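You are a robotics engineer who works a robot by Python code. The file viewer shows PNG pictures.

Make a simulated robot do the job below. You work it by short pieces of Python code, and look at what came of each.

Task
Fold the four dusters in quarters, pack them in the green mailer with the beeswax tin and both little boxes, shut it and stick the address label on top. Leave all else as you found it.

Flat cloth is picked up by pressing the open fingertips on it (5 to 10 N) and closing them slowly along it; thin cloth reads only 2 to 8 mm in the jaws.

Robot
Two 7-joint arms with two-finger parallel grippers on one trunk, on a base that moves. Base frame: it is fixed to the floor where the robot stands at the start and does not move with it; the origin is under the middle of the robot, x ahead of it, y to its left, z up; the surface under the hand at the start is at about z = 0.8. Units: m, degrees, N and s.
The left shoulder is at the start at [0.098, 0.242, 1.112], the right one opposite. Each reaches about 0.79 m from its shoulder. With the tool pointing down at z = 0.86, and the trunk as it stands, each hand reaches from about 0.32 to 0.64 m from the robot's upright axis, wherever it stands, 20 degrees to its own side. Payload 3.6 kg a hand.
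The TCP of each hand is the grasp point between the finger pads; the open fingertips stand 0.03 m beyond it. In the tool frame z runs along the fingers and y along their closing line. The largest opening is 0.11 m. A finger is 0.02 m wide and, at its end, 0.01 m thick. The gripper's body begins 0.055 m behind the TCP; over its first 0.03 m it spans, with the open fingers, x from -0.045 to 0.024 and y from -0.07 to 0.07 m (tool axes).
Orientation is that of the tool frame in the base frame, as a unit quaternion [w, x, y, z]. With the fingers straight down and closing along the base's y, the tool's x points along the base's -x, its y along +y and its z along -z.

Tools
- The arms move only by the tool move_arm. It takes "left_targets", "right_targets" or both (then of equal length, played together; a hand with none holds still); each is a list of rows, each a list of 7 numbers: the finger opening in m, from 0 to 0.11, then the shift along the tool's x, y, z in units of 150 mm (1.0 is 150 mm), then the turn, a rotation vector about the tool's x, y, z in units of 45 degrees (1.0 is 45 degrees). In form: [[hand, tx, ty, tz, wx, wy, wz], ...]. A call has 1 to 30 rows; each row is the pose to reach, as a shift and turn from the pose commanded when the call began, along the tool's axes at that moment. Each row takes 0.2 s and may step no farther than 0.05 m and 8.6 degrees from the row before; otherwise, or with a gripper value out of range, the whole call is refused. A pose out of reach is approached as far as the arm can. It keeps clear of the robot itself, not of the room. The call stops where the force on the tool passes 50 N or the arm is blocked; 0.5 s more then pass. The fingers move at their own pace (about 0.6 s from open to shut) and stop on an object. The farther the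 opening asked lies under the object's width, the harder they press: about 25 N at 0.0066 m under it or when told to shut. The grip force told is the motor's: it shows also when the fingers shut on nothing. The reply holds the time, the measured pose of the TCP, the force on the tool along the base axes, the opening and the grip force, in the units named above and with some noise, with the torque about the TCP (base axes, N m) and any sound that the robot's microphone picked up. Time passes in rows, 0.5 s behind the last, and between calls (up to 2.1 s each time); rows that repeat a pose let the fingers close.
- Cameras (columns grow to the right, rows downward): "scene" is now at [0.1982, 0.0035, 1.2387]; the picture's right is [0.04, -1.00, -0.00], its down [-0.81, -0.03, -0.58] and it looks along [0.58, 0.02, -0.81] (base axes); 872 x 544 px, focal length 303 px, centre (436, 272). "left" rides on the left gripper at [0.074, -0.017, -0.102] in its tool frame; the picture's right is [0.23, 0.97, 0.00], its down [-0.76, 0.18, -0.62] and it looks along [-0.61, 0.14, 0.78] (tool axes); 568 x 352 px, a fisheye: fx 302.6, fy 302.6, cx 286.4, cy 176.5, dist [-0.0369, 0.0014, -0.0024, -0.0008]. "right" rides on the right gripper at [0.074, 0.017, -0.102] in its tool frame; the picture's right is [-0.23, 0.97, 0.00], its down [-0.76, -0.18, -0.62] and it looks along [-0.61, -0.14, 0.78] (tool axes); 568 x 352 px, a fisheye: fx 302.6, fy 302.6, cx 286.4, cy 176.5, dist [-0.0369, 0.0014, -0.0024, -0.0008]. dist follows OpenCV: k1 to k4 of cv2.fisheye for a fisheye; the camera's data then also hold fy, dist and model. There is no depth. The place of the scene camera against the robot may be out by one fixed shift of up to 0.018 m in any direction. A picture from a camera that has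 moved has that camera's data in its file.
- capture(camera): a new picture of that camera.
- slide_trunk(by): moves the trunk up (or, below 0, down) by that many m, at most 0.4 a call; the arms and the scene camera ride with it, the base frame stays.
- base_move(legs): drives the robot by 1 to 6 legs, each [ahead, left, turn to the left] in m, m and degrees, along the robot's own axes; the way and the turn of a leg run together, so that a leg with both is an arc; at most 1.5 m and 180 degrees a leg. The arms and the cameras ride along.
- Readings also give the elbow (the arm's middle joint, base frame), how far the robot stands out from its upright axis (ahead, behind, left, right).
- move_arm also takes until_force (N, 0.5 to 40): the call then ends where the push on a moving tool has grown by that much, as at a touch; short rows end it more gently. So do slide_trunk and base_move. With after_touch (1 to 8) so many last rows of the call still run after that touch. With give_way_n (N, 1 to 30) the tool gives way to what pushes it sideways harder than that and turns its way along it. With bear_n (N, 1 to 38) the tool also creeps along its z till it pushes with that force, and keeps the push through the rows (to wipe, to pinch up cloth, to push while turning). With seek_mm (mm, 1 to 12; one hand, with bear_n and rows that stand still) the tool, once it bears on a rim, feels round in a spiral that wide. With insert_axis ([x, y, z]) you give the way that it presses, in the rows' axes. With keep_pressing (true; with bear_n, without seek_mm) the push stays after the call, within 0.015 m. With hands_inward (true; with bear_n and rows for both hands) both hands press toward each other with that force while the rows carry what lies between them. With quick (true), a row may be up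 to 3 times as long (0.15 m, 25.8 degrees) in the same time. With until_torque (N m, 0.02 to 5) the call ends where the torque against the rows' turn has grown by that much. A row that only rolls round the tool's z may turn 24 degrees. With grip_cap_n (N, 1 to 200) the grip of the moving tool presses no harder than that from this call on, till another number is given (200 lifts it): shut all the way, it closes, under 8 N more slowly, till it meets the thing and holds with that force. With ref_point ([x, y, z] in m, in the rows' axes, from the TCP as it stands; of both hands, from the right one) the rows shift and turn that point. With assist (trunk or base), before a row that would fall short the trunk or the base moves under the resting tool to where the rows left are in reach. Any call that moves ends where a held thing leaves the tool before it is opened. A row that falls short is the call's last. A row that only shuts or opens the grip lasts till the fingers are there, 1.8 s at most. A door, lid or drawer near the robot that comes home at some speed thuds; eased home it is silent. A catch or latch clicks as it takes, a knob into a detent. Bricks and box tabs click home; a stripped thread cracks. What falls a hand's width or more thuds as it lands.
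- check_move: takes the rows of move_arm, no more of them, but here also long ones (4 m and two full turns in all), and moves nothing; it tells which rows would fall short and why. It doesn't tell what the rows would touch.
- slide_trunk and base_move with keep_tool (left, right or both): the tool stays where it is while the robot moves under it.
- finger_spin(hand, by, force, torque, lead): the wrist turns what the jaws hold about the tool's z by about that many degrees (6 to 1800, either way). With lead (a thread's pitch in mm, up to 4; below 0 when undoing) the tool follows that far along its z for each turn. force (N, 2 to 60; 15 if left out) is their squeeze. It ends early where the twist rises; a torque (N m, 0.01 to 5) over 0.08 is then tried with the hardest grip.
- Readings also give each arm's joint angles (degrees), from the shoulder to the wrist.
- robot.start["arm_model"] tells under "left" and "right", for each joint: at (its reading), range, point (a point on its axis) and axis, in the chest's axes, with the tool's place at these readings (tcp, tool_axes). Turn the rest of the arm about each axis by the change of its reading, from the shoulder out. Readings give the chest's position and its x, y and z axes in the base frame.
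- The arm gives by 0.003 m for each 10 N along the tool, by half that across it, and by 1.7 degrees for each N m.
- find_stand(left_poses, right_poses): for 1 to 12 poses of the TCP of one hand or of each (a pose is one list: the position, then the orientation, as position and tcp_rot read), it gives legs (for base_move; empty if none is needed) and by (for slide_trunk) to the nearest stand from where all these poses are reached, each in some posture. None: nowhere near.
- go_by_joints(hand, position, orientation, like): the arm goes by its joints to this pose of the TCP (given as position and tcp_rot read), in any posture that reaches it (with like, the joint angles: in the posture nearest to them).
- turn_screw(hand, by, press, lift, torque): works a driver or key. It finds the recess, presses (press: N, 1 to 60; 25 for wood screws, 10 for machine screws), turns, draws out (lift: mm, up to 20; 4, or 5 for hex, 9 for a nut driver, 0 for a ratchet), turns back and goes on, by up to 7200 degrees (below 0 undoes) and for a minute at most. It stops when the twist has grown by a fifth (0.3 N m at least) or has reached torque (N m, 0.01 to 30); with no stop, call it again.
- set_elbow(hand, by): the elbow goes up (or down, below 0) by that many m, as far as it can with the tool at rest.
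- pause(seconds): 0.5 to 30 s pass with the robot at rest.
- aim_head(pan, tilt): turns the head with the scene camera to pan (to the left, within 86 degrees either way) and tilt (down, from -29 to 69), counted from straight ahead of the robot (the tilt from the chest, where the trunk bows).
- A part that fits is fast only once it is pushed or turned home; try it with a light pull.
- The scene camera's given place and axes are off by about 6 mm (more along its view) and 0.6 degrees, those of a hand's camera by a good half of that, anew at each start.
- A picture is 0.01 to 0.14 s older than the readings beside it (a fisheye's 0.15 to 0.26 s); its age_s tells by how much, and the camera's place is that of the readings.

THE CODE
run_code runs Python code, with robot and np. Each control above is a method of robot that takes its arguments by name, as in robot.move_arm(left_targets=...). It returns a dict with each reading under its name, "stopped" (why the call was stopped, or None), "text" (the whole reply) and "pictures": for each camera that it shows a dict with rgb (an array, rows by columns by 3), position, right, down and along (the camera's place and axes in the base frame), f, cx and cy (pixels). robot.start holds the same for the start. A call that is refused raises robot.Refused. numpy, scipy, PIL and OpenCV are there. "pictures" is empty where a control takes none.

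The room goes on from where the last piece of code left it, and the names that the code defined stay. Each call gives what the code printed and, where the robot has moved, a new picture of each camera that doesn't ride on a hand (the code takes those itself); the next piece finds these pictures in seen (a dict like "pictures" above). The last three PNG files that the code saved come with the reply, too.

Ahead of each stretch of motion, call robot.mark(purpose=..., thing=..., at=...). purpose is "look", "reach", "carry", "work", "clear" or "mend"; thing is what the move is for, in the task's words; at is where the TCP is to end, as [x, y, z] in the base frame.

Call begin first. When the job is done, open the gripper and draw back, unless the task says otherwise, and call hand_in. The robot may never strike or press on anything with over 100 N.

Request:
begin()

```text
The code runs in /workdir/runs/start0.
time_s: 0.0
left_position: [0.3946, 0.1174, 1.1155]
left_tcp_rot: [0.001, 0.003, 1.0, -0.001]
left_wrist_force: [0.0, 0.0, 0.0]
left_ft_torque: [0.0, 0.0, 0.0]
left_width: 0.11
left_finger_force: 0.0
left_joint angles: [142.2, 34.5, -97.4, 114.4, 161.6, -110.7, 113.8]
left_elbow: [0.3109, 0.3941, 1.2839]
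right_position: [0.4579, -0.2738, 1.0969]
right_tcp_rot: [0.0, 0.001, 1.0, 0.0]
right_wrist_force: [0.0, 0.0, 0.0]
right_ft_torque: [0.0, 0.0, 0.0]
right_width: 0.11
right_finger_force: 0.1
right_joint angles: [134.6, 55.5, -97.7, 107.8, -112.6, 128.0, -172.1]
right_elbow: [0.27, -0.483, 1.2149]
trunk travel left (down, up): [-0.23, 0.533]
robot x, y, heading: [-0.0002, -0.0018, -0.1]
stands out: [0.51, 0.3, 0.46, 0.55]
chest position: [0.0789, -0.0004, 1.1162]
chest axes: [[0.9759, 0.0, -0.2182], [0.0, 1.0, 0.0001], [0.2182, -0.0001, 0.9759]]
head pan, tilt: [2.3, 54.4]
at 0 s; pictures: scene
```

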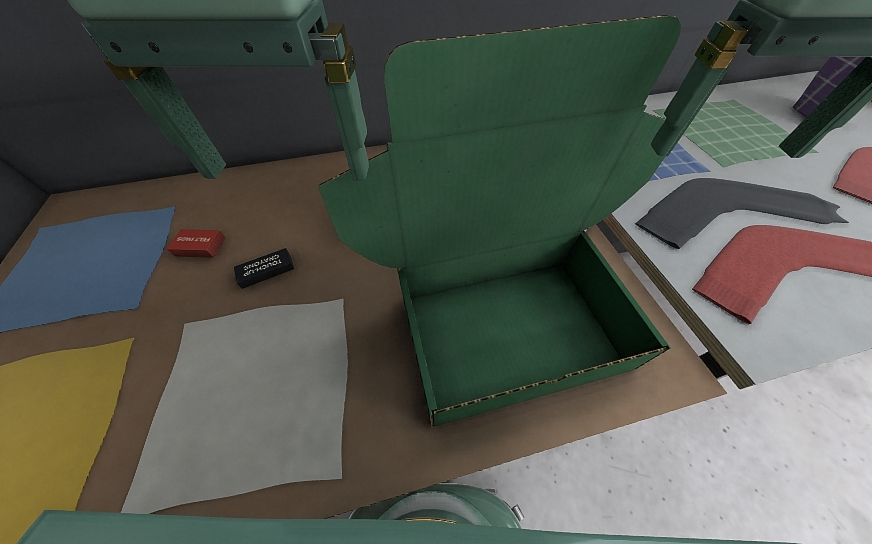

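```python
import json, os
print([m for m in dir(robot) if not m.startswith('_')])
for k,v in robot.start.items():
    if k not in ('pictures','text'):
        print(k, v)
p=robot.start['pictures']
for k in p:
    print(k,{a:(b if a!='rgb' else b.shape) for a,b in p[k].items()})
from PIL import Image
for c in ['left','right']:
    r=robot.capture(camera=c)
    q=r['pictures'][c]
    print({a:(b if a!='rgb' else b.shape) for a,b in q.items()})
    Image.fromarray(q['rgb']).save(f'{c}.png')
print(os.getcwd())
```

```text
['Refused', 'start']
stopped None
time_s 0.0
left_position [0.3946, 0.1174, 1.1155]
left_tcp_rot [0.001, 0.003, 1.0, -0.001]
left_wrist_force [0.0, 0.0, 0.0]
left_ft_torque [0.0, 0.0, 0.0]
left_width 0.11
left_finger_force 0.0
left_joint angles [142.2, 34.5, -97.4, 114.4, 161.6, -110.7, 113.8]
left_elbow [0.3109, 0.3941, 1.2839]
right_position [0.4579, -0.2738, 1.0969]
right_tcp_rot [0.0, 0.001, 1.0, 0.0]
right_wrist_force [0.0, 0.0, 0.0]
right_ft_torque [0.0, 0.0, 0.0]
right_width 0.11
right_finger_force 0.1
right_joint angles [134.6, 55.5, -97.7, 107.8, -112.6, 128.0, -172.1]
right_elbow [0.27, -0.483, 1.2149]
trunk travel left (down, up) [-0.23, 0.533]
robot x, y, heading [-0.0002, -0.0018, -0.1]
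stands out [0.51, 0.3, 0.46, 0.55]
chest position [0.0789, -0.0004, 1.1162]
chest axes [[0.9759, 0.0, -0.2182], [0.0, 1.0, 0.0001], [0.2182, -0.0001, 0.9759]]
head pan, tilt [2.3, 54.4]
arm_model {'left': {'at': [142.17, 34.47, -97.42, 114.42, 161.63, -110.72, 113.75], 'range': [[-66.0, 170.0], [-23.0, 147.0], [-147.0, 147.0], [2.0, 144.0], [-164.0, 164.0], [-164.0, 164.0], [-172.0, 172.0]], 'point': [[0.0193, 0.1738, 0.0001], [0.0193, 0.2418, 0.0001], [0.0666, 0.2948, 0.0611], [0.19, 0.3945, 0.214], [0.227, 0.3096, 0.2414], [0.2656, 0.118, 0.2536], [0.2777, 0.1178, 0.2]], 'axis': [[0.0, -1.0, 0.0001], [-0.7901, 0.0001, 0.6129], [-0.5053, -0.566, -0.6514], [0.7387, 0.1065, -0.6656], [-0.1972, 0.9784, -0.0624], [-0.8816, 0.3534, 0.3128], [-0.2203, 0.0023, 0.9754]], 'slides': [False, False, False, False, False, False, False], 'tcp': [0.3074, 0.1175, 0.0683], 'tool_axes': [[-0.9754, 0.0044, -0.2204], [0.0048, 1.0, -0.0013], [0.2203, -0.0023, -0.9754]]}, 'right': {'at': [134.58, 55.51, -97.7, 107.81, -112.65, 128.03, -172.05], 'range': [[-66.0, 170.0], [-23.0, 147.0], [-147.0, 147.0], [2.0, 144.0], [-164.0, 164.0], [-164.0, 164.0], [-172.0, 172.0]], 'point': [[0.0193, -0.1736, 0.0002], [0.0193, -0.2416, 0.0002], [0.057, -0.3188, 0.0374], [0.1648, -0.4824, 0.1382], [0.2299, -0.4278, 0.1843], [0.3317, -0.2738, 0.2496], [0.3437, -0.2738, 0.1959]], 'axis': [[0.0, -1.0, 0.0001], [0.7023, -0.0001, -0.7118], [0.403, -0.8242, 0.3977], [-0.6174, 0.0759, 0.783], [0.5199, 0.7864, 0.3337], [-0.0059, 0.858, -0.5137], [0.2186, 0.0002, -0.9758]], 'slides': [False, False, False, False, False, False, False], 'tcp': [0.3732, -0.2738, 0.0642], 'tool_axes': [[-0.9758, 0.0019, -0.2186], [0.0018, 1.0, 0.0006], [0.2186, 0.0002, -0.9758]]}}
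scene {'position': array([0.1982, 0.0035, 1.2387]), 'right': array([ 4.060e-02, -9.992e-01, -1.000e-04]), 'down': array([-0.8125, -0.033 , -0.582 ]), 'along': array([ 0.5815,  0.0237, -0.8132]), 'f': 303.4, 'cx': 436.0, 'cy': 272.0, 'age_s': 0.091, 'rgb': (544, 872, 3)}
right {'position': array([ 0.3838, -0.2566,  1.1993]), 'right': array([2.301e-01, 9.732e-01, 3.000e-04]), 'down': array([ 0.7613, -0.1802,  0.6229]), 'along': array([ 0.6063, -0.143 , -0.7823]), 'f': 302.6, 'cx': 286.4, 'cy': 176.5, 'fy': 302.6, 'dist': array([-0.0369,  0.0014, -0.0024, -0.0008]), 'model': 'fisheye', 'age_s': 0.227, 'rgb': (352, 568, 3)}
left {'position': array([0.3195, 0.1004, 1.2175]), 'right': array([-0.222 ,  0.975 , -0.0025]), 'down': array([0.7615, 0.1749, 0.6241]), 'along': array([ 0.6089,  0.1367, -0.7814]), 'f': 302.6, 'cx': 286.4, 'cy': 176.5, 'fy': 302.6, 'dist': array([-0.0369,  0.0014, -0.0024, -0.0008]), 'model': 'fisheye', 'age_s': 0.228, 'rgb': (352, 568, 3)}
{'position': array([0.3195, 0.1004, 1.2175]), 'right': array([-0.222 ,  0.975 , -0.0025]), 'down': array([0.7615, 0.1749, 0.6241]), 'along': array([ 0.6089,  0.1367, -0.7814]), 'f': 302.6, 'cx': 286.4, 'cy': 176.5, 'fy': 302.6, 'dist': array([-0.0369,  0.0014, -0.0024, -0.0008]), 'model': 'fisheye', 'age_s': 0.228, 'rgb': (352, 568, 3)}
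{'position': array([ 0.3838, -0.2566,  1.1993]), 'right': array([2.301e-01, 9.732e-01, 3.000e-04]), 'down': array([ 0.7613, -0.1802,  0.6229]), 'along': array([ 0.6063, -0.143 , -0.7823]), 'f': 302.6, 'cx': 286.4, 'cy': 176.5, 'fy': 302.6, 'dist': array([-0.0369,  0.0014, -0.0024, -0.0008]), 'model': 'fisheye', 'age_s': 0.227, 'rgb': (352, 568, 3)}
/workdir/runs/start0
at 0 s; pictures: left.png, right.png
```

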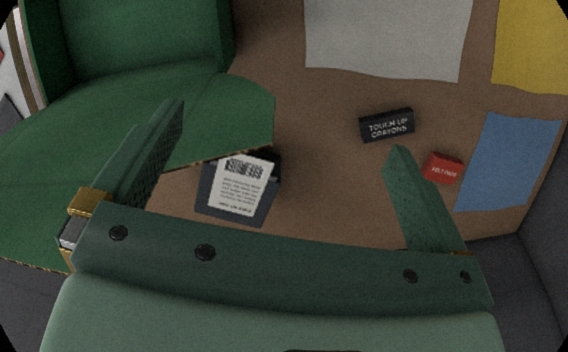

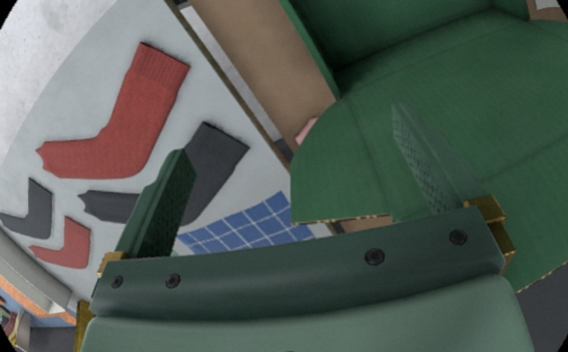

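```python
def save(q,name,scale=1):
    im=Image.fromarray(q['rgb'])
    if scale!=1: im=im.resize((int(im.width*scale),int(im.height*scale)),Image.LANCZOS)
    im.save(name+'.png')
P={}
P['s0']=robot.start['pictures']['scene']
P['l0']=robot.capture(camera='left')['pictures']['left']
P['r0']=robot.capture(camera='right')['pictures']['right']
robot.mark(purpose='look',thing='dusters and tin on the table',at=[0.3946,0.1174,1.1155])
r=robot.aim_head(pan=50,tilt=50)
print(r['text'])
P['s1']=robot.capture(camera='scene')['pictures']['scene']
save(P['s1'],'s1',2)
```

```text
time_s: 1.6
left_position: [0.3946, 0.1174, 1.1155]
left_tcp_rot: [0.001, 0.003, 1.0, -0.001]
left_wrist_force: [0.1, -0.2, 0.0]
left_ft_torque: [0.04, 0.01, 0.0]
left_width: 0.11
left_finger_force: 0.1
left_joint angles: [142.2, 34.5, -97.4, 114.4, 161.6, -110.7, 113.8]
left_elbow: [0.3109, 0.3941, 1.2839]
right_position: [0.4579, -0.2738, 1.097]
right_tcp_rot: [0.0, 0.001, 1.0, 0.0]
right_wrist_force: [0.0, 0.1, 0.3]
right_ft_torque: [-0.01, 0.01, 0.0]
right_width: 0.11
right_finger_force: 0.1
right_joint angles: [134.6, 55.5, -97.7, 107.8, -112.6, 128.0, -172.1]
right_elbow: [0.27, -0.483, 1.2149]
trunk travel left (down, up): [-0.23, 0.533]
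robot x, y, heading: [-0.0002, -0.0018, -0.1]
stands out: [0.51, 0.3, 0.46, 0.55]
chest position: [0.0789, -0.0004, 1.1162]
chest axes: [[0.9759, 0.0, -0.2182], [0.0, 1.0, 0.0001], [0.2182, -0.0001, 0.9759]]
head pan, tilt: [50.0, 50.1]
at 2 s; pictures: scene, s1.png
```

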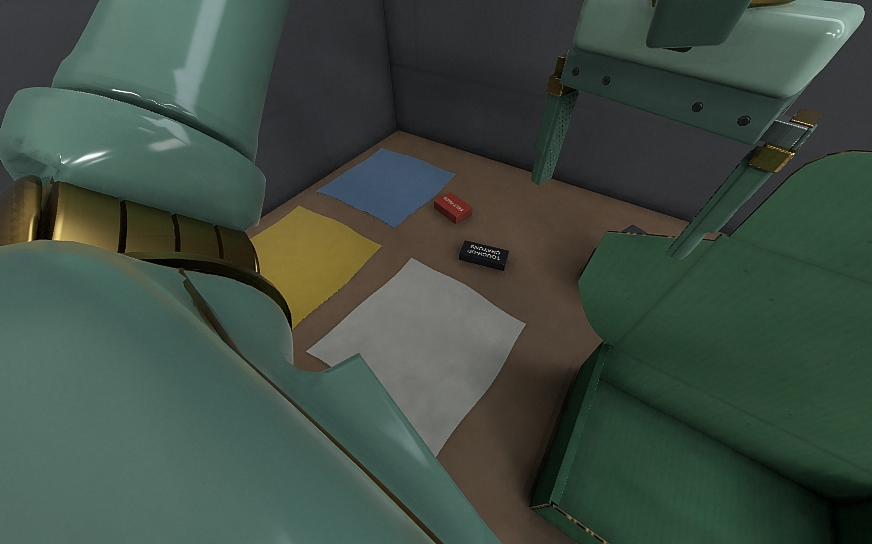

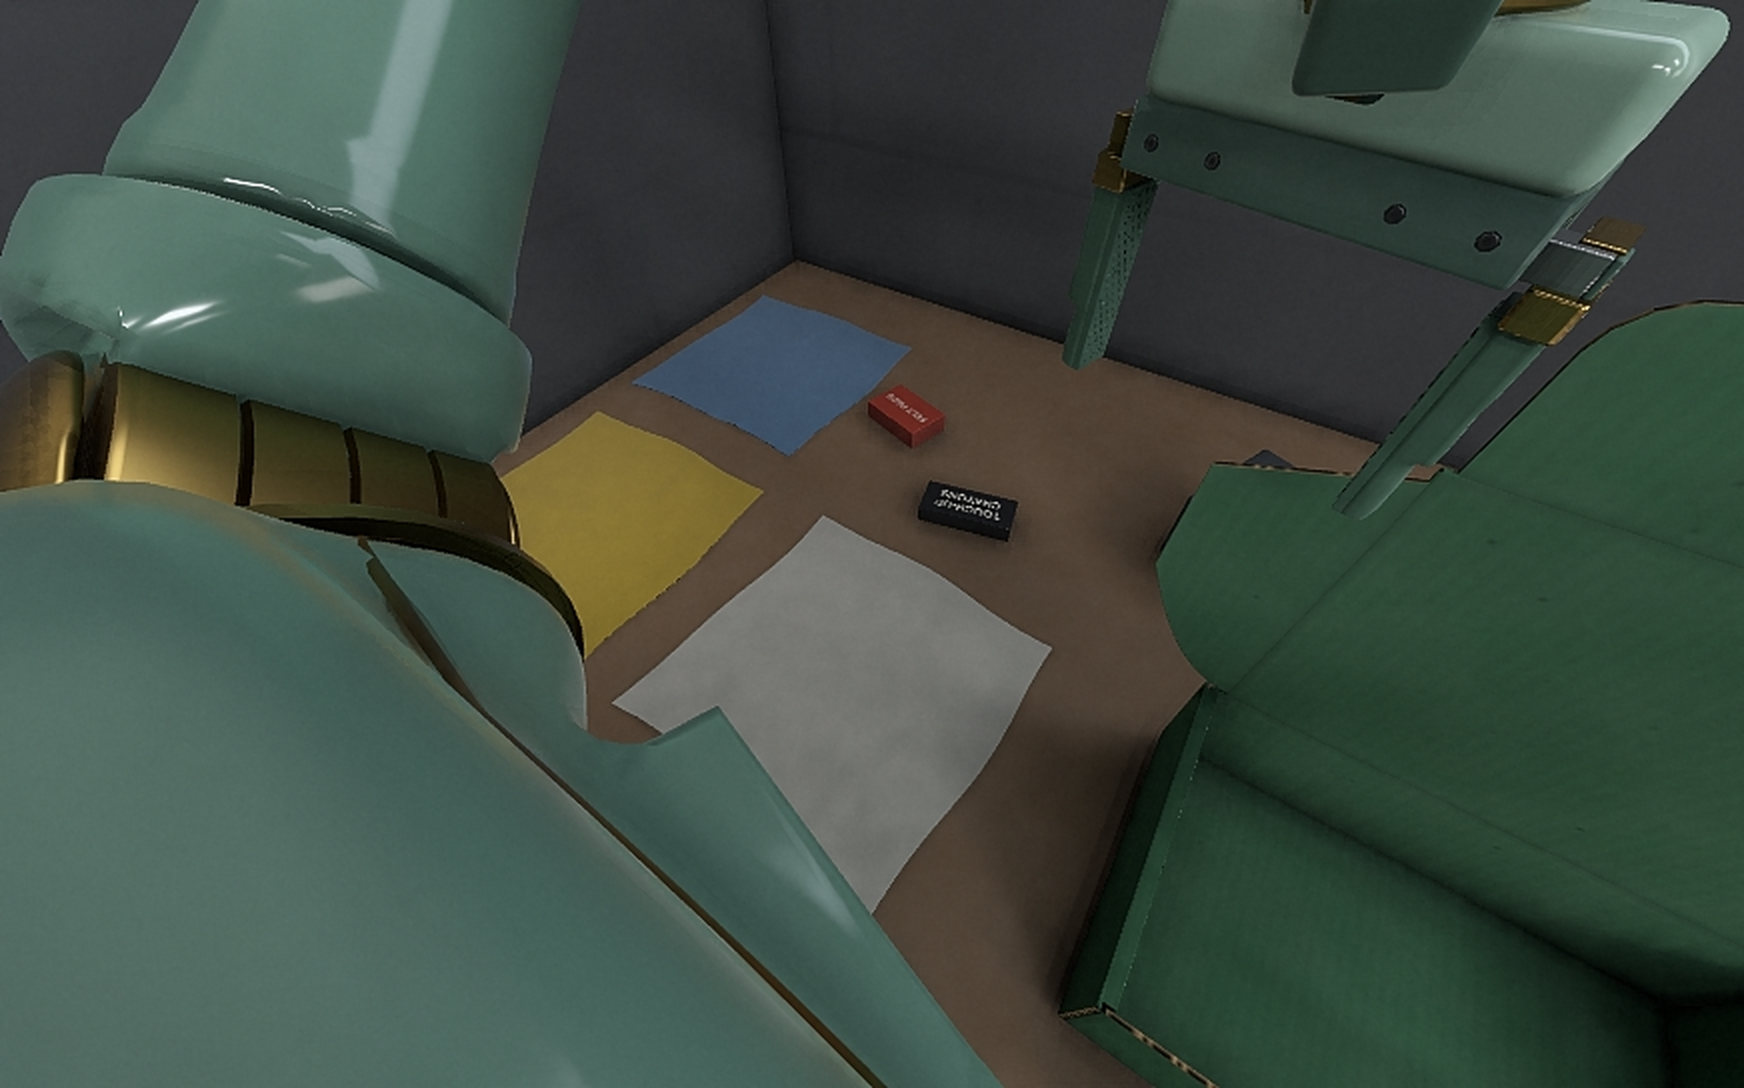

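```python
import cv2
def ray(q,u,v):
    u=np.asarray(u,float);v=np.asarray(v,float)
    x=(u-q['cx'])/q['f']; y=(v-q['cy'])/q.get('fy',q['f'])
    if q.get('model')=='fisheye':
        td=np.hypot(x,y); k=q['dist']; t=td.copy()
        for i in range(20):
            t=td/(1+k[0]*t**2+k[1]*t**4+k[2]*t**6+k[3]*t**8)
        s=np.where(td>1e-9,np.sin(t)/np.maximum(td,1e-9),1)
        d=np.stack([x*s,y*s,np.cos(t)],-1)
    else:
        d=np.stack([x,y,np.ones_like(x)],-1); d=d/np.linalg.norm(d,axis=-1,keepdims=True)
    R=np.stack([q['right'],q['down'],q['along']],0)
    return d@R
def onz(q,u,v,z):
    d=ray(q,u,v); p=np.array(q['position'])
    t=(z-p[2])/d[...,2]
    return p+d*np.asarray(t)[...,None]
def proj(q,X):
    X=np.asarray(X,float)
    R=np.stack([q['right'],q['down'],q['along']],0)
    c=(X-np.array(q['position']))@R.T
    if q.get('model')=='fisheye':
        r=np.hypot(c[...,0],c[...,1]); t=np.arctan2(r,c[...,2]); k=q['dist']
        td=t*(1+k[0]*t**2+k[1]*t**4+k[2]*t**6+k[3]*t**8)
        s=td/np.maximum(r,1e-9)
        u=c[...,0]*s*q['f']+q['cx']; v=c[...,1]*s*q['fy']+q['cy']
        bad=t>1.3
    else:
        zz=np.maximum(c[...,2],1e-6)
        u=c[...,0]/zz*q['f']+q['cx']; v=c[...,1]/zz*q['f']+q['cy']; bad=c[...,2]<0.01
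    return np.stack([np.where(bad,-1e4,u),np.where(bad,-1e4,v)],-1)
def tri(obs):
    A=np.zeros((3,3));b=np.zeros(3);L=[]
    for q,u,v in obs:
        d=ray(q,u,v);p=np.array(q['position']);M=np.eye(3)-np.outer(d,d);A+=M;b+=M@p;L.append((M,p))
    X=np.linalg.solve(A,b)
    return X,[round(float(np.linalg.norm(M@(X-p))),4) for M,p in L]
def top(q,z,x0,x1,y0,y1,res=0.001,grid=0.05,name=None,gain=1.0):
    xs=np.arange(x1,x0,-res); ys=np.arange(y1,y0,-res)
    X,Y=np.meshgrid(xs,ys,indexing='ij')
    uv=proj(q,np.stack([X,Y,np.full_like(X,z)],-1)).astype(np.float32)
    im=cv2.remap(q['rgb'],uv[...,0],uv[...,1],cv2.INTER_CUBIC)
    if gain!=1: im=np.clip(im.astype(float)*gain,0,255).astype(np.uint8)
    im=np.ascontiguousarray(im)
    if grid:
        ov=im.copy()
        for x in np.arange(np.ceil(x0/grid)*grid,x1,grid):
            r=int(round((x1-x)/res)); cv2.line(ov,(0,r),(im.shape[1],r),(255,255,255),1)
        for y in np.arange(np.ceil(y0/grid)*grid,y1,grid):
            c=int(round((y1-y)/res)); cv2.line(ov,(c,0),(c,im.shape[0]),(255,255,255),1)
        im=cv2.addWeighted(ov,0.25,im,0.75,0)
        for x in np.arange(np.ceil(x0/grid)*grid,x1,grid):
            r=int(round((x1-x)/res)); cv2.putText(im,f'{x:.2f}',(2,r-2),0,0.4,(255,255,0),1)
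        for y in np.arange(np.ceil(y0/grid)*grid,y1,grid):
            c=int(round((y1-y)/res)); cv2.putText(im,f'{y:.2f}',(c+2,12),0,0.4,(0,255,255),1)
    if name: Image.fromarray(im).save(name+'.png')
    return im
def crop(q,u0,v0,u1,v1,s,name,gain=1.0,step=20):
    im=cv2.resize(q['rgb'][v0:v1,u0:u1],None,fx=s,fy=s,interpolation=cv2.INTER_CUBIC)
    im=np.ascontiguousarray(np.clip(im.astype(float)*gain,0,255).astype(np.uint8))
    for u in range((u0//step+1)*step,u1,step):
        c=int((u-u0+0.5)*s); cv2.line(im,(c,0),(c,8),(255,255,0),1); cv2.putText(im,str(u),(c-12,20),0,0.4,(255,255,0),1)
    for v in range((v0//step+1)*step,v1,step):
        c=int((v-v0+0.5)*s); cv2.line(im,(0,c),(8,c),(255,255,0),1); cv2.putText(im,str(v),(10,c+4),0,0.4,(255,255,0),1)
    Image.fromarray(im).save(name+'.png')
crop(P['l0'],0,0,568,352,3,'a',1.3)
crop(P['r0'],0,0,568,352,3,'b',1.3)
crop(P['s0'],0,0,872,544,2,'c',1.3,step=40)
```

```text
at 2 s; pictures: a.png, b.png, c.png
```

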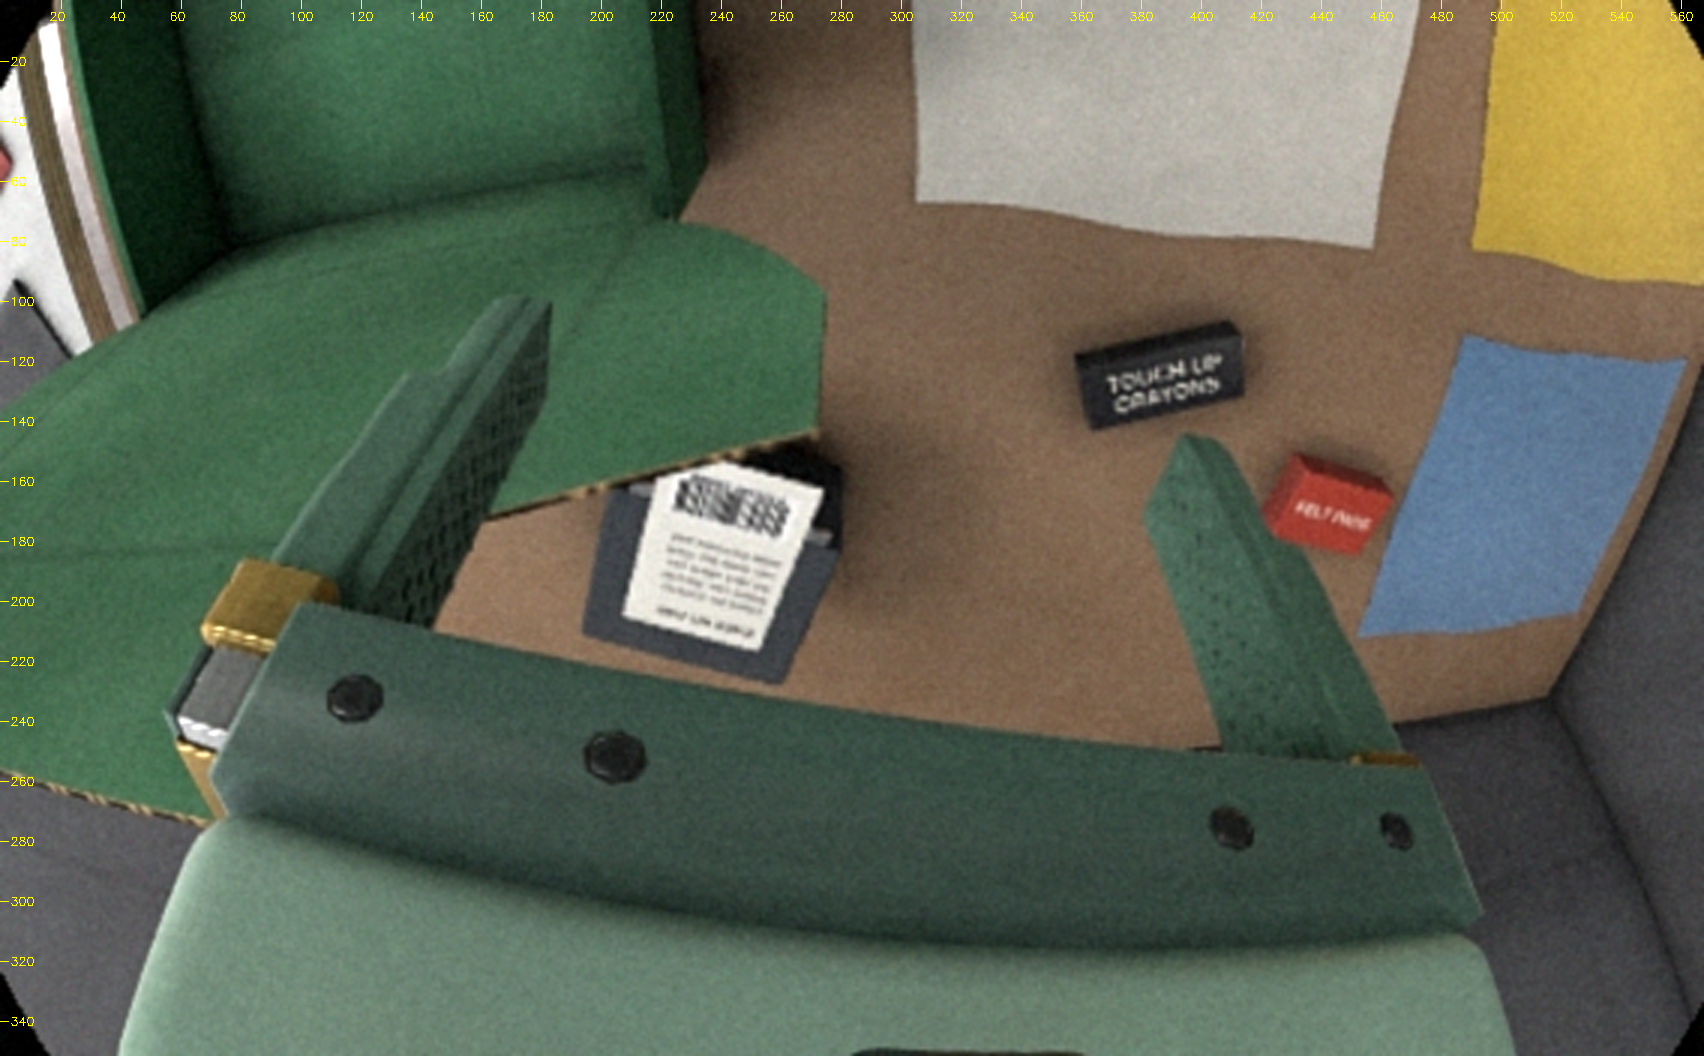

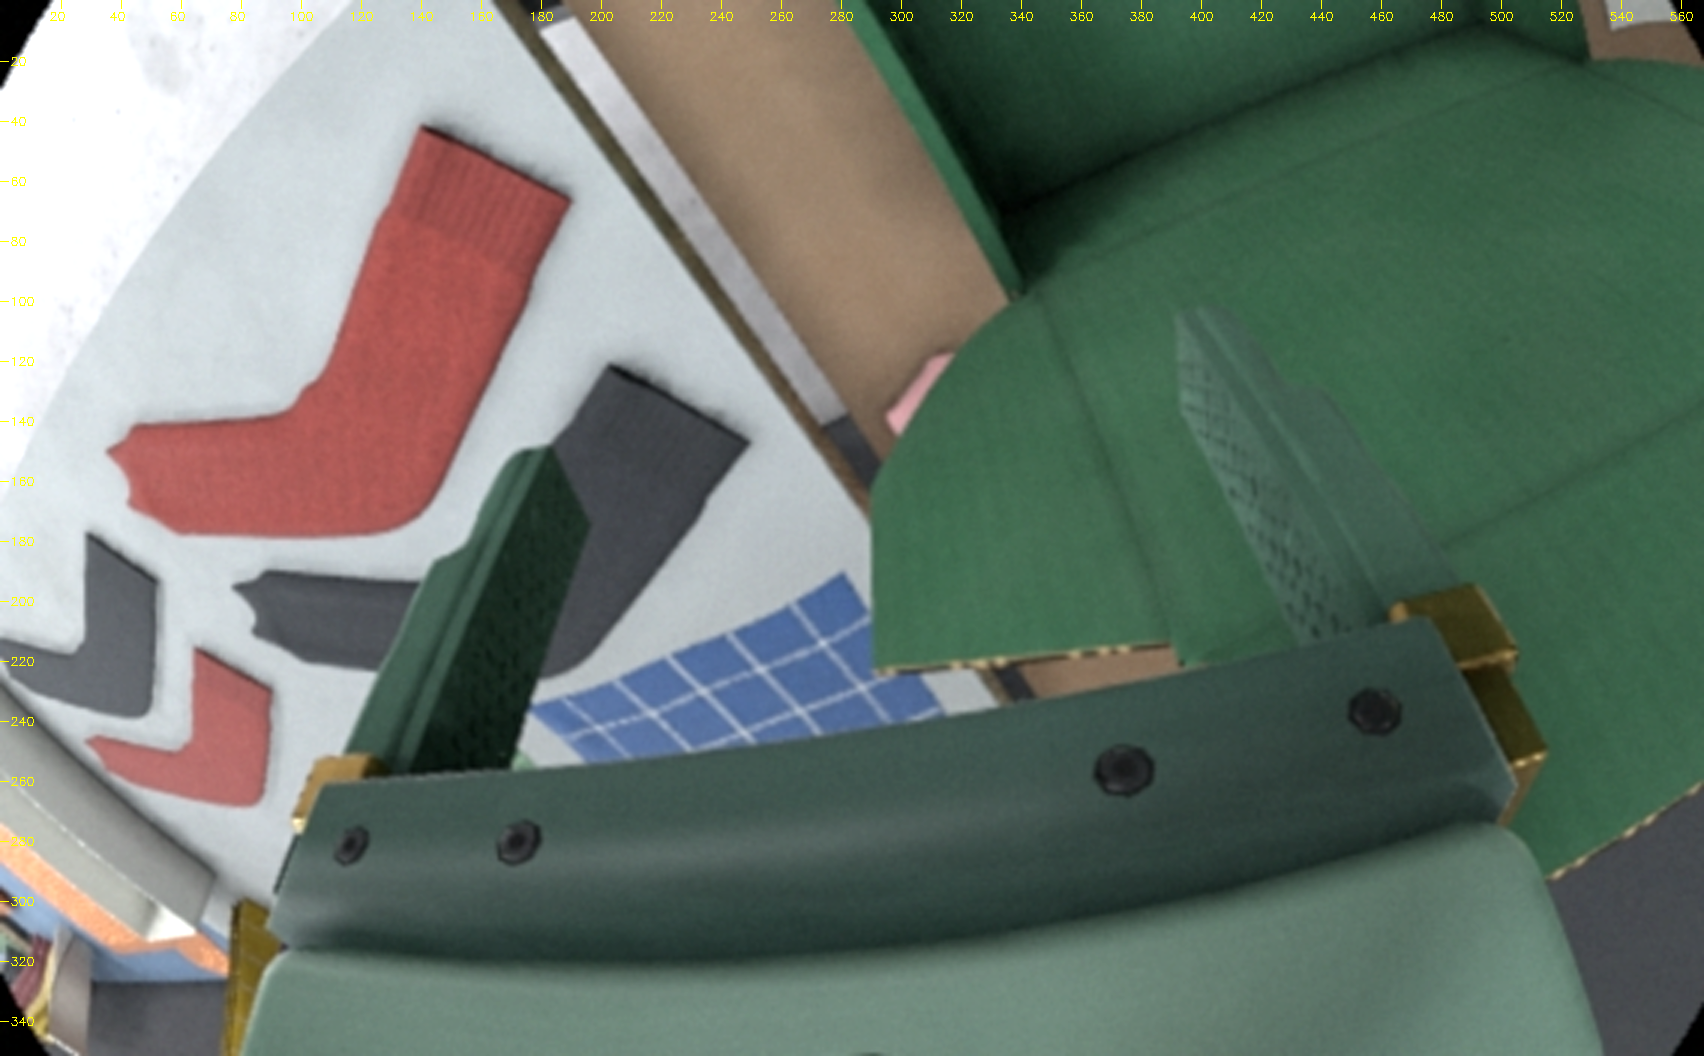

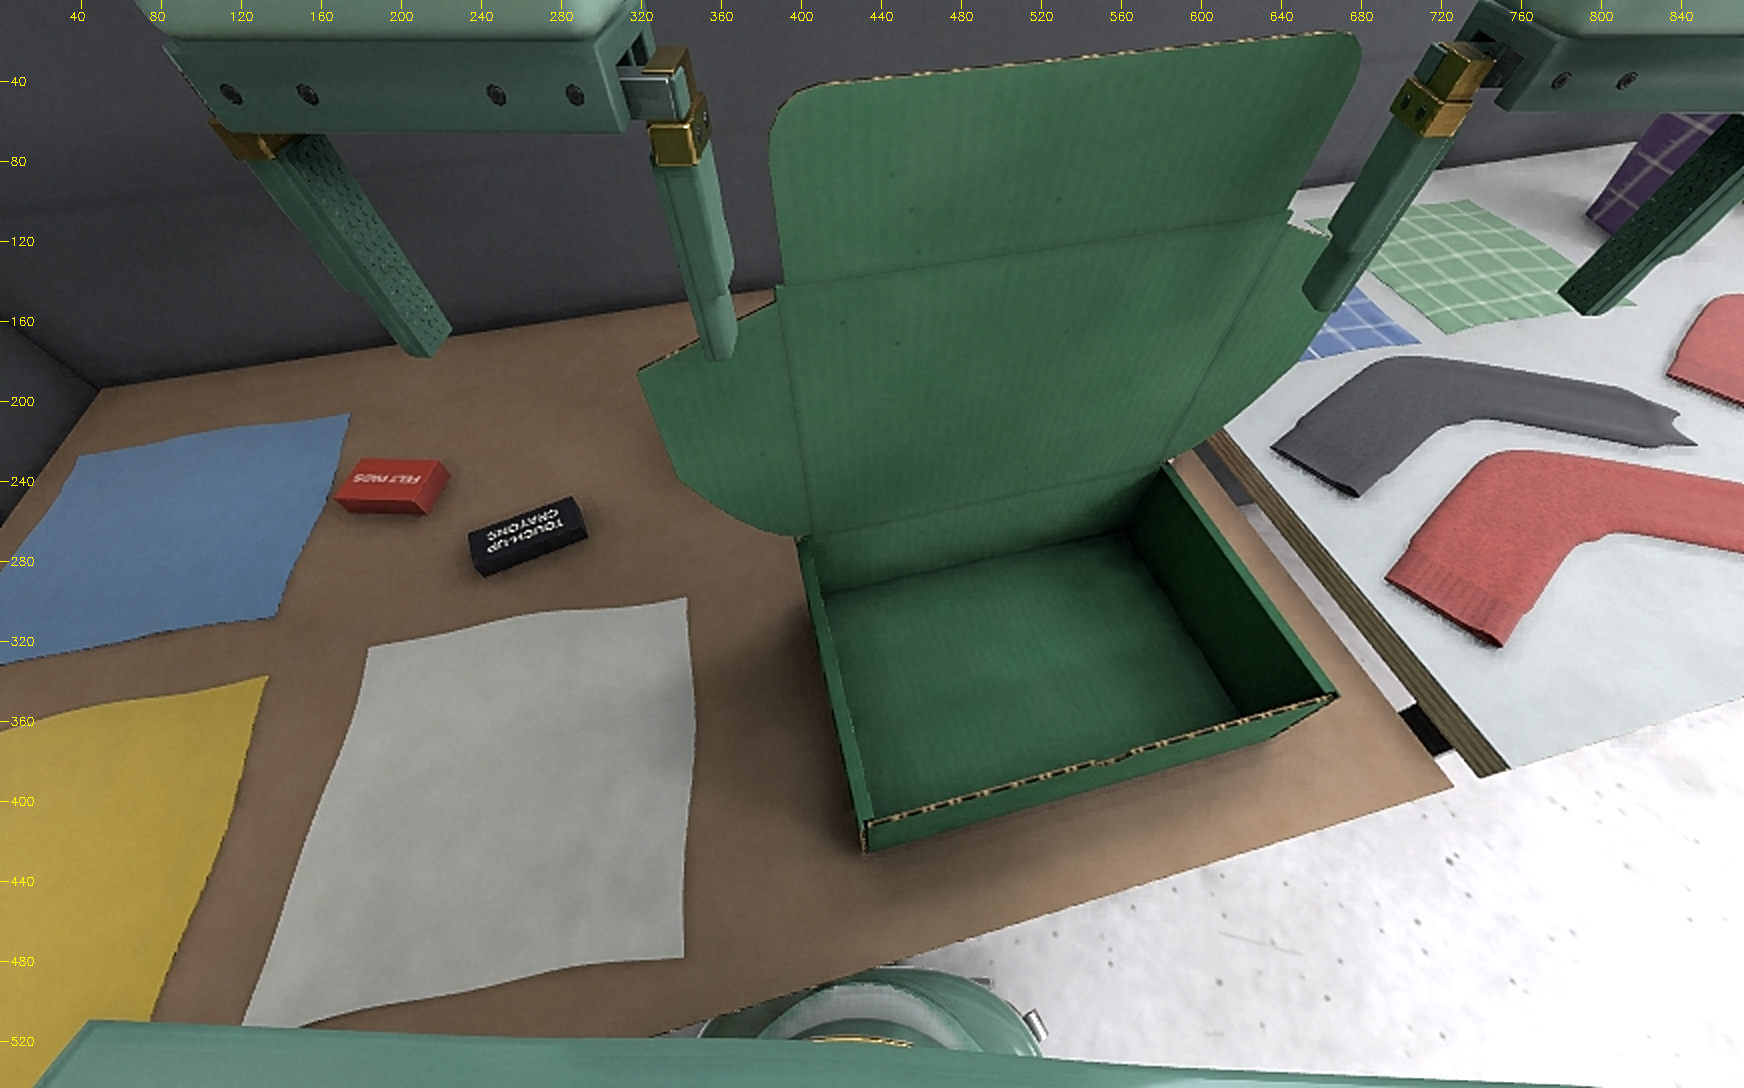

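```python
s0,s1,l0,r0=P['s0'],P['s1'],P['l0'],P['r0']
print('white far right',tri([(s0,343,298.5),(l0,305,67),(s1,526,324)]))
print('white far left',tri([(s0,184,323.5),(l0,457,82),(s1,411.5,258)]))
print('yellow fr',tri([(s0,134,338),(l0,490.5,82.5),(s1,381.5,245.5)]))
print('blue nr',tri([(s0,138,308),(l0,487,111),(s1,395,227.5)]))
print('blue fr',tri([(s0,175,206.5),(l0,452.5,212),(s1,455,173.5)]))
print('blue fl',tri([(s0,38.5,228),(l0,525,203),(s1,382,147.5)]))
print('table corner',tri([(s0,51,194),(l0,516,231),(s1,398,130.5)]))
print('lid L flap tip',tri([(s0,319,185.5),(l0,272,143),(s1,606,232)]))
print('box back R top',tri([(s0,582,231),(r0,338,98),(l0,46,105)]))
print('box back L top',tri([(s0,398,268),(l0,226,72),(s1,603,342)]))
print('lid R flap root',tri([(s0,645,110),(r0,389,213)]))
print('pink',onz(r0,312,117,0.8),onz(r0,295,138,0.8))
for n,(u,v) in dict(tfr=(726,393),tl=(325,518),bfl=(432,426),bfr=(637,368)).items(): print(n,onz(s0,u,v,0.8))
top(s0,0.8,0.1,1.0,-0.6,0.95,res=0.001,name='a',gain=1.3)
top(l0,0.8,0.1,1.0,-0.6,0.95,res=0.001,name='b',gain=1.3)
top(r0,0.8,0.1,1.0,-0.6,0.95,res=0.001,name='c',gain=1.3);
```

```text
white far right (array([0.43278604, 0.15759446, 0.83260645]), [0.0005, 0.0071, 0.0073])
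white far left (array([0.39002725, 0.39988296, 0.81066574]), [0.0012, 0.0069, 0.0057])
yellow fr (array([0.36650559, 0.47181639, 0.80365742]), [0.0004, 0.0056, 0.0057])
blue nr (array([0.41761238, 0.4961737 , 0.80439874]), [0.0003, 0.0072, 0.007])
blue fr (array([0.67663954, 0.5895572 , 0.7841384 ]), [0.0026, 0.0091, 0.0071])
blue fl (array([0.61499254, 0.85889863, 0.77013161]), [0.0036, 0.0078, 0.0057])
table corner (array([0.73588774, 0.94719955, 0.75599897]), [0.0014, 0.005, 0.0042])
lid L flap tip (array([0.415963  , 0.11935467, 1.06188215]), [0.0015, 0.0062, 0.0076])
box back R top (array([ 0.52868418, -0.22419026,  0.8891022 ]), [0.0145, 0.007, 0.0093])
box back L top (array([0.43055746, 0.06497189, 0.91797188]), [0.0024, 0.0044, 0.0067])
lid R flap root (array([ 0.54591115, -0.21752467,  1.06353499]), [0.0076, 0.0076])
pink [ 0.59242168 -0.26681194  0.8       ] [ 0.62253619 -0.29925774  0.8       ]
tfr [ 0.3225289  -0.39286823  0.8       ]
tl [0.16674556 0.1272539  0.8       ]
bfl [0.26490082 0.01146316 0.8       ]
bfr [ 0.35271884 -0.28182256  0.8       ]
at 2 s; pictures: a.png, b.png, c.png
```

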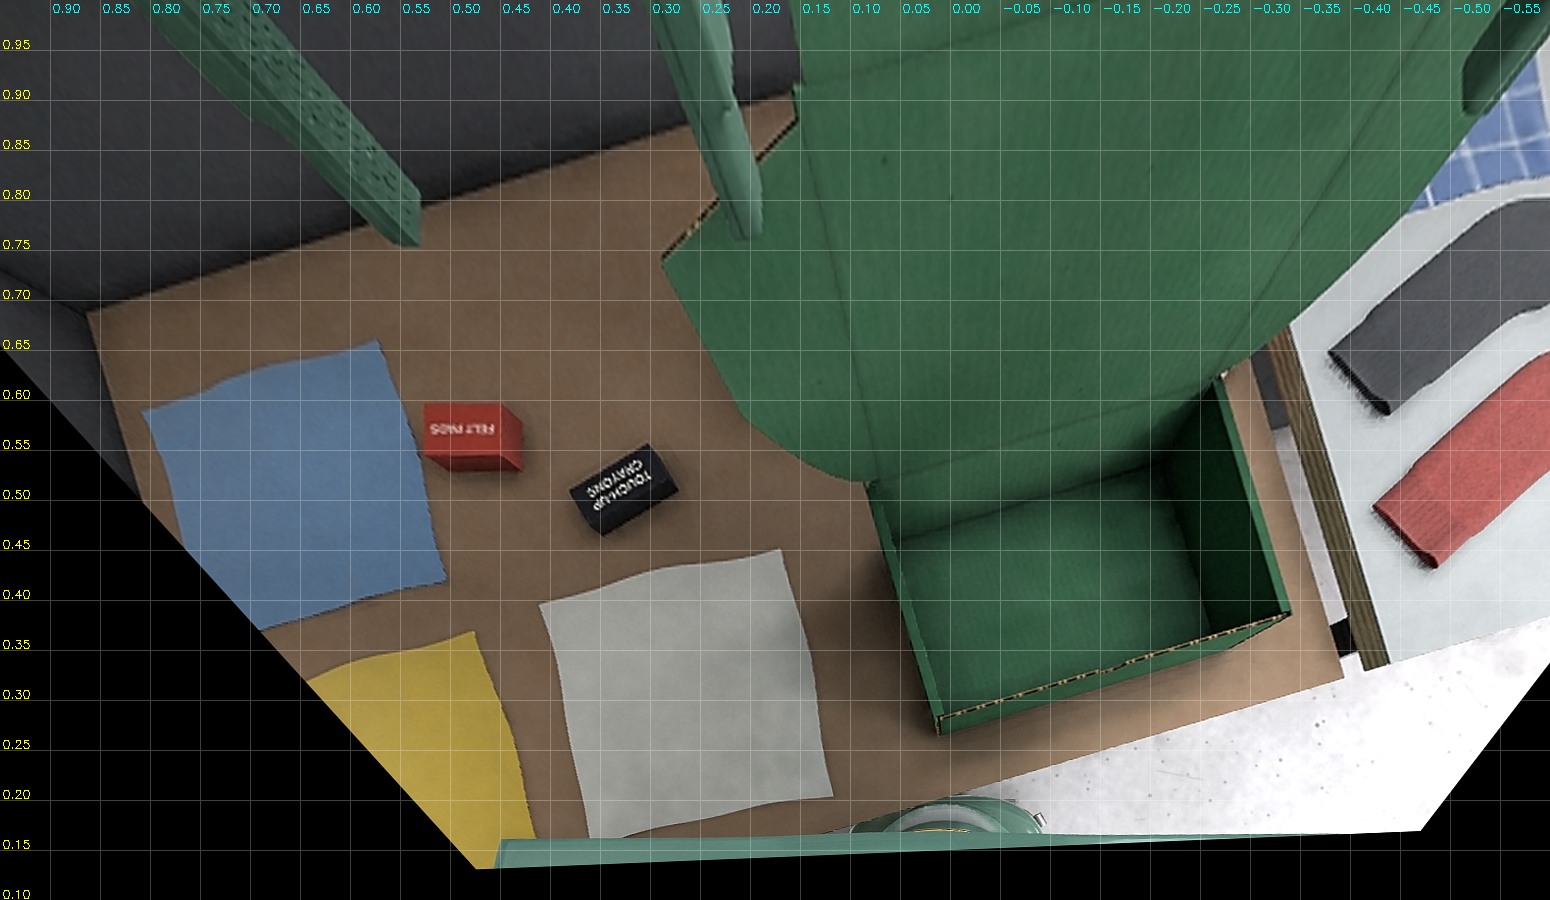

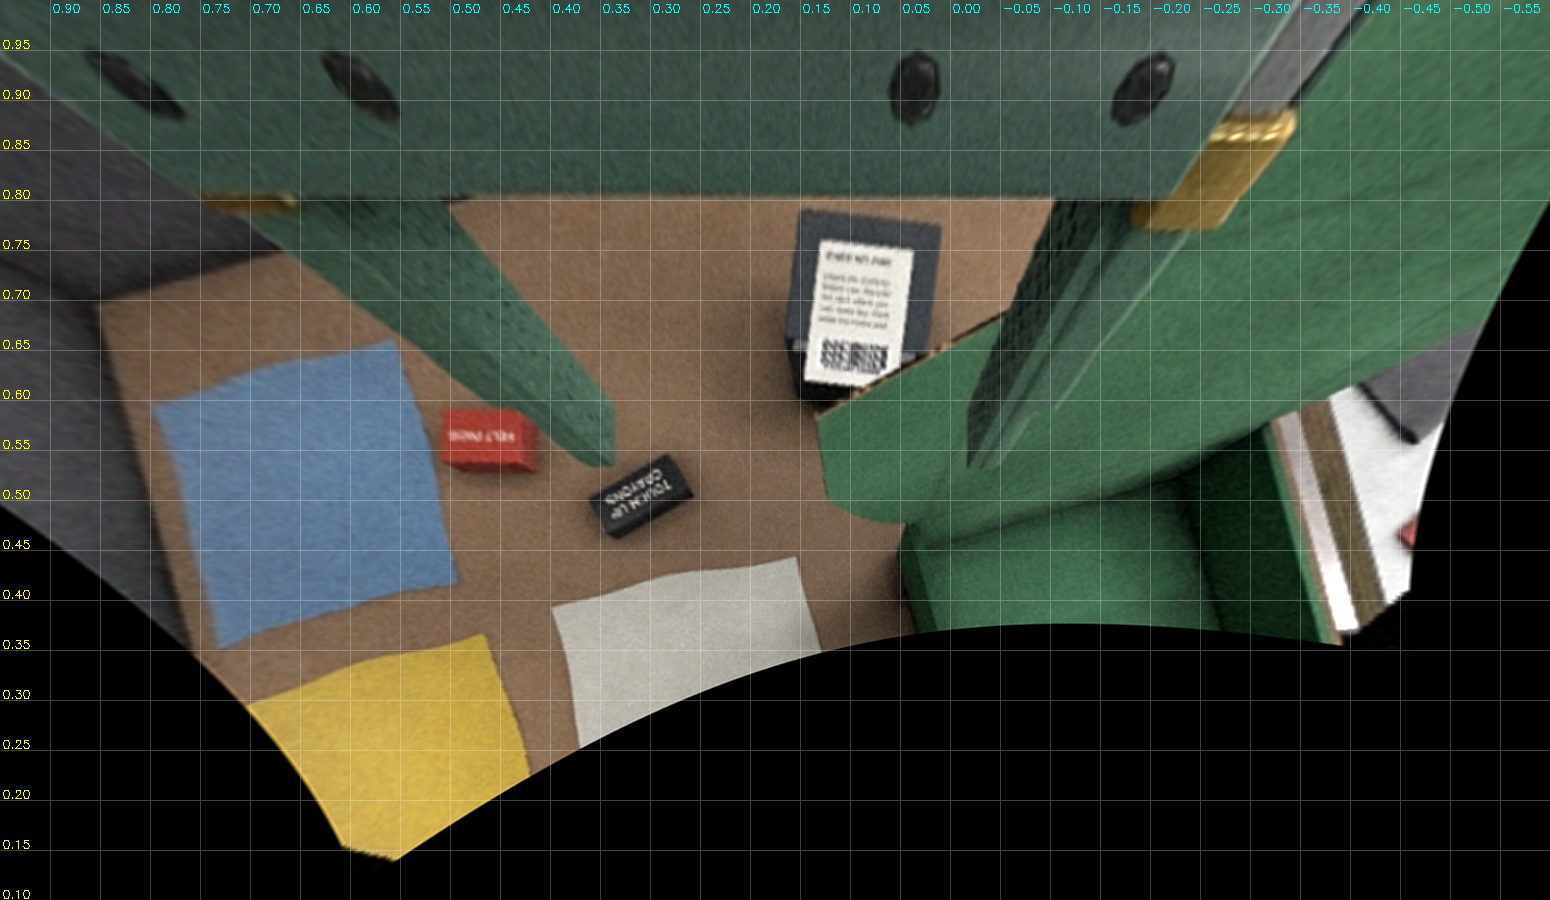

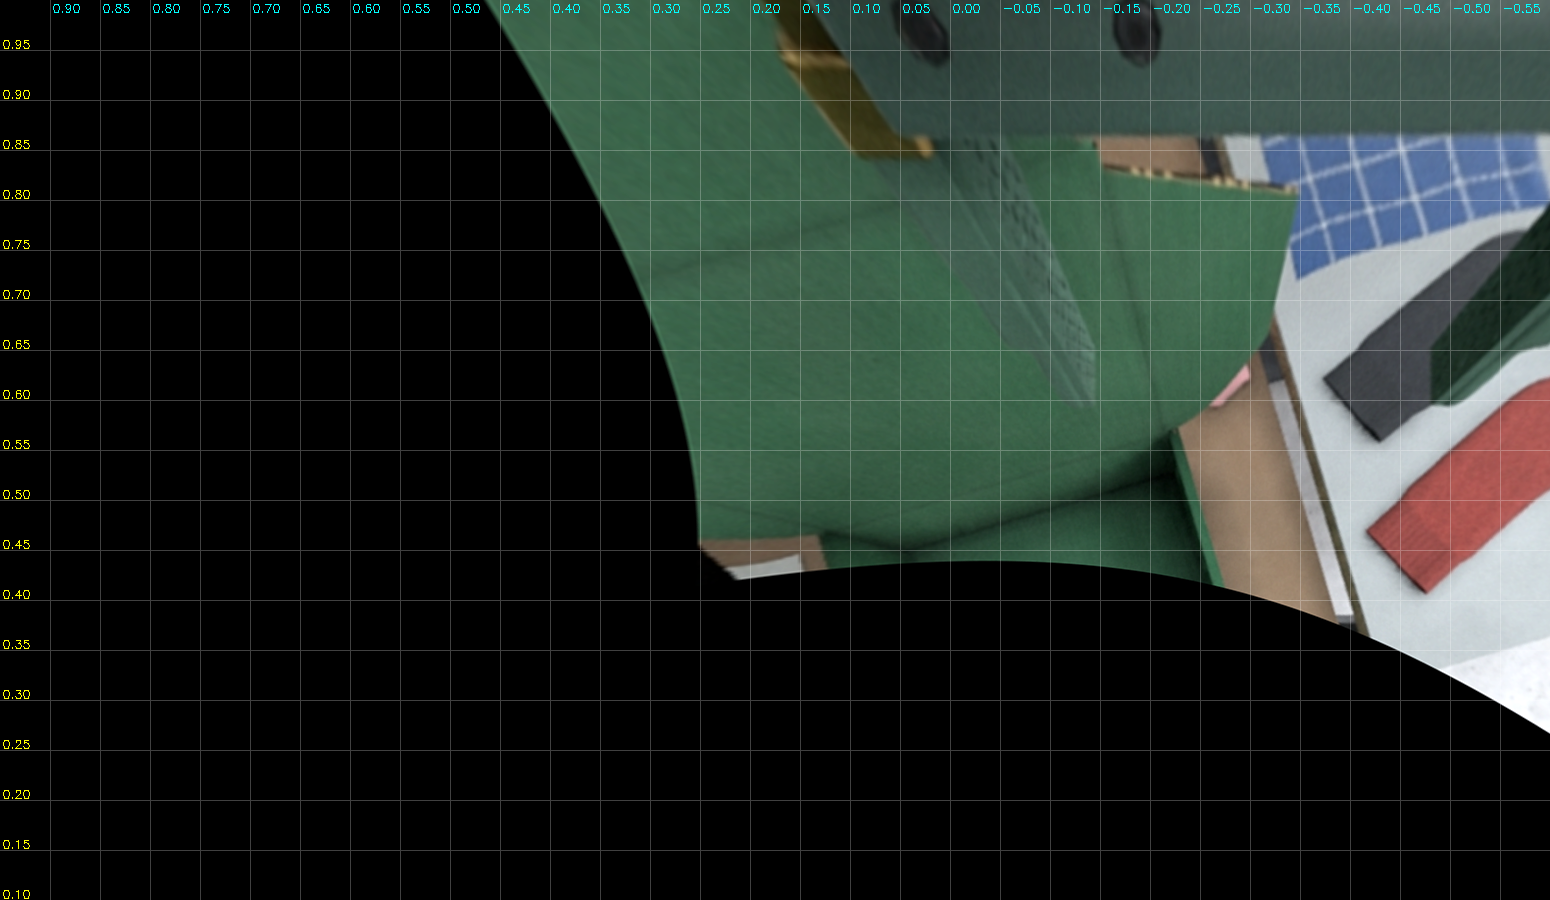

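```python
robot.mark(purpose='look',thing='fourth duster and beeswax tin behind the lid',at=[0.39,0.117,1.46])
r=robot.slide_trunk(by=0.35)
print(r['text'])
r=robot.aim_head(pan=10,tilt=60)
print(r['text'])
def cap(c): return robot.capture(camera=c)['pictures'][c]
P['s2']=cap('scene');P['l2']=cap('left');P['r2']=cap('right')
crop(P['l2'],0,0,568,352,3,'a',1.2)
crop(P['r2'],0,0,568,352,3,'b',1.2)
crop(P['s2'],0,0,872,544,2,'c',1.3,step=40)
```

```text
time_s: 6.2
left_position: [0.3941, 0.1177, 1.4653]
left_tcp_rot: [0.004, 0.003, 1.0, 0.0]
left_wrist_force: [0.0, 0.1, 0.3]
left_ft_torque: [0.0, 0.01, -0.01]
left_width: 0.11
left_finger_force: 0.0
left_joint angles: [132.3, 28.5, -109.4, 99.6, 158.9, -105.6, 96.9]
left_elbow: [0.2441, 0.367, 1.6509]
right_position: [0.4227, -0.2741, 1.4873]
right_tcp_rot: [0.046, 0.002, 0.999, 0.0]
right_wrist_force: [0.4, -0.3, -0.1]
right_ft_torque: [0.06, 0.06, 0.0]
right_width: 0.11
right_finger_force: 0.1
right_joint angles: [140.9, 47.2, -120.3, 98.5, -96.8, 111.2, -172.4]
right_elbow: [0.182, -0.4527, 1.6359]
trunk travel left (down, up): [-0.58, 0.183]
robot x, y, heading: [-0.0002, -0.0018, -0.1]
stands out: [0.46, 0.3, 0.44, 0.53]
chest position: [0.0037, -0.0004, 1.4673]
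chest axes: [[1.0, 0.0, -0.0097], [0.0, 1.0, 0.0001], [0.0097, -0.0001, 1.0]]
head pan, tilt: [50.0, 50.1]
the right hand was carried 0.035 m aside
time_s: 7.7
left_position: [0.394, 0.1171, 1.4653]
left_tcp_rot: [0.004, 0.003, 1.0, -0.001]
left_wrist_force: [0.1, 0.0, 0.1]
left_ft_torque: [0.02, 0.02, -0.01]
left_width: 0.11
left_finger_force: 0.0
left_joint angles: [132.4, 28.4, -109.3, 99.5, 159.0, -105.6, 97.0]
left_elbow: [0.2441, 0.3659, 1.6519]
right_position: [0.4233, -0.2739, 1.4873]
right_tcp_rot: [0.045, 0.001, 0.999, 0.0]
right_wrist_force: [0.2, -0.2, -0.3]
right_ft_torque: [0.02, 0.03, 0.0]
right_width: 0.11
right_finger_force: 0.0
right_joint angles: [141.0, 47.1, -120.3, 98.3, -96.8, 111.3, -172.6]
right_elbow: [0.182, -0.4527, 1.6359]
trunk travel left (down, up): [-0.58, 0.183]
robot x, y, heading: [-0.0002, -0.0018, -0.1]
stands out: [0.46, 0.3, 0.44, 0.53]
chest position: [0.004, -0.0003, 1.4669]
chest axes: [[1.0, 0.0, -0.01], [0.0, 1.0, 0.0], [0.01, 0.0, 1.0]]
head pan, tilt: [10.0, 60.0]
at 8 s; pictures: scene, a.png, b.png, c.png
```

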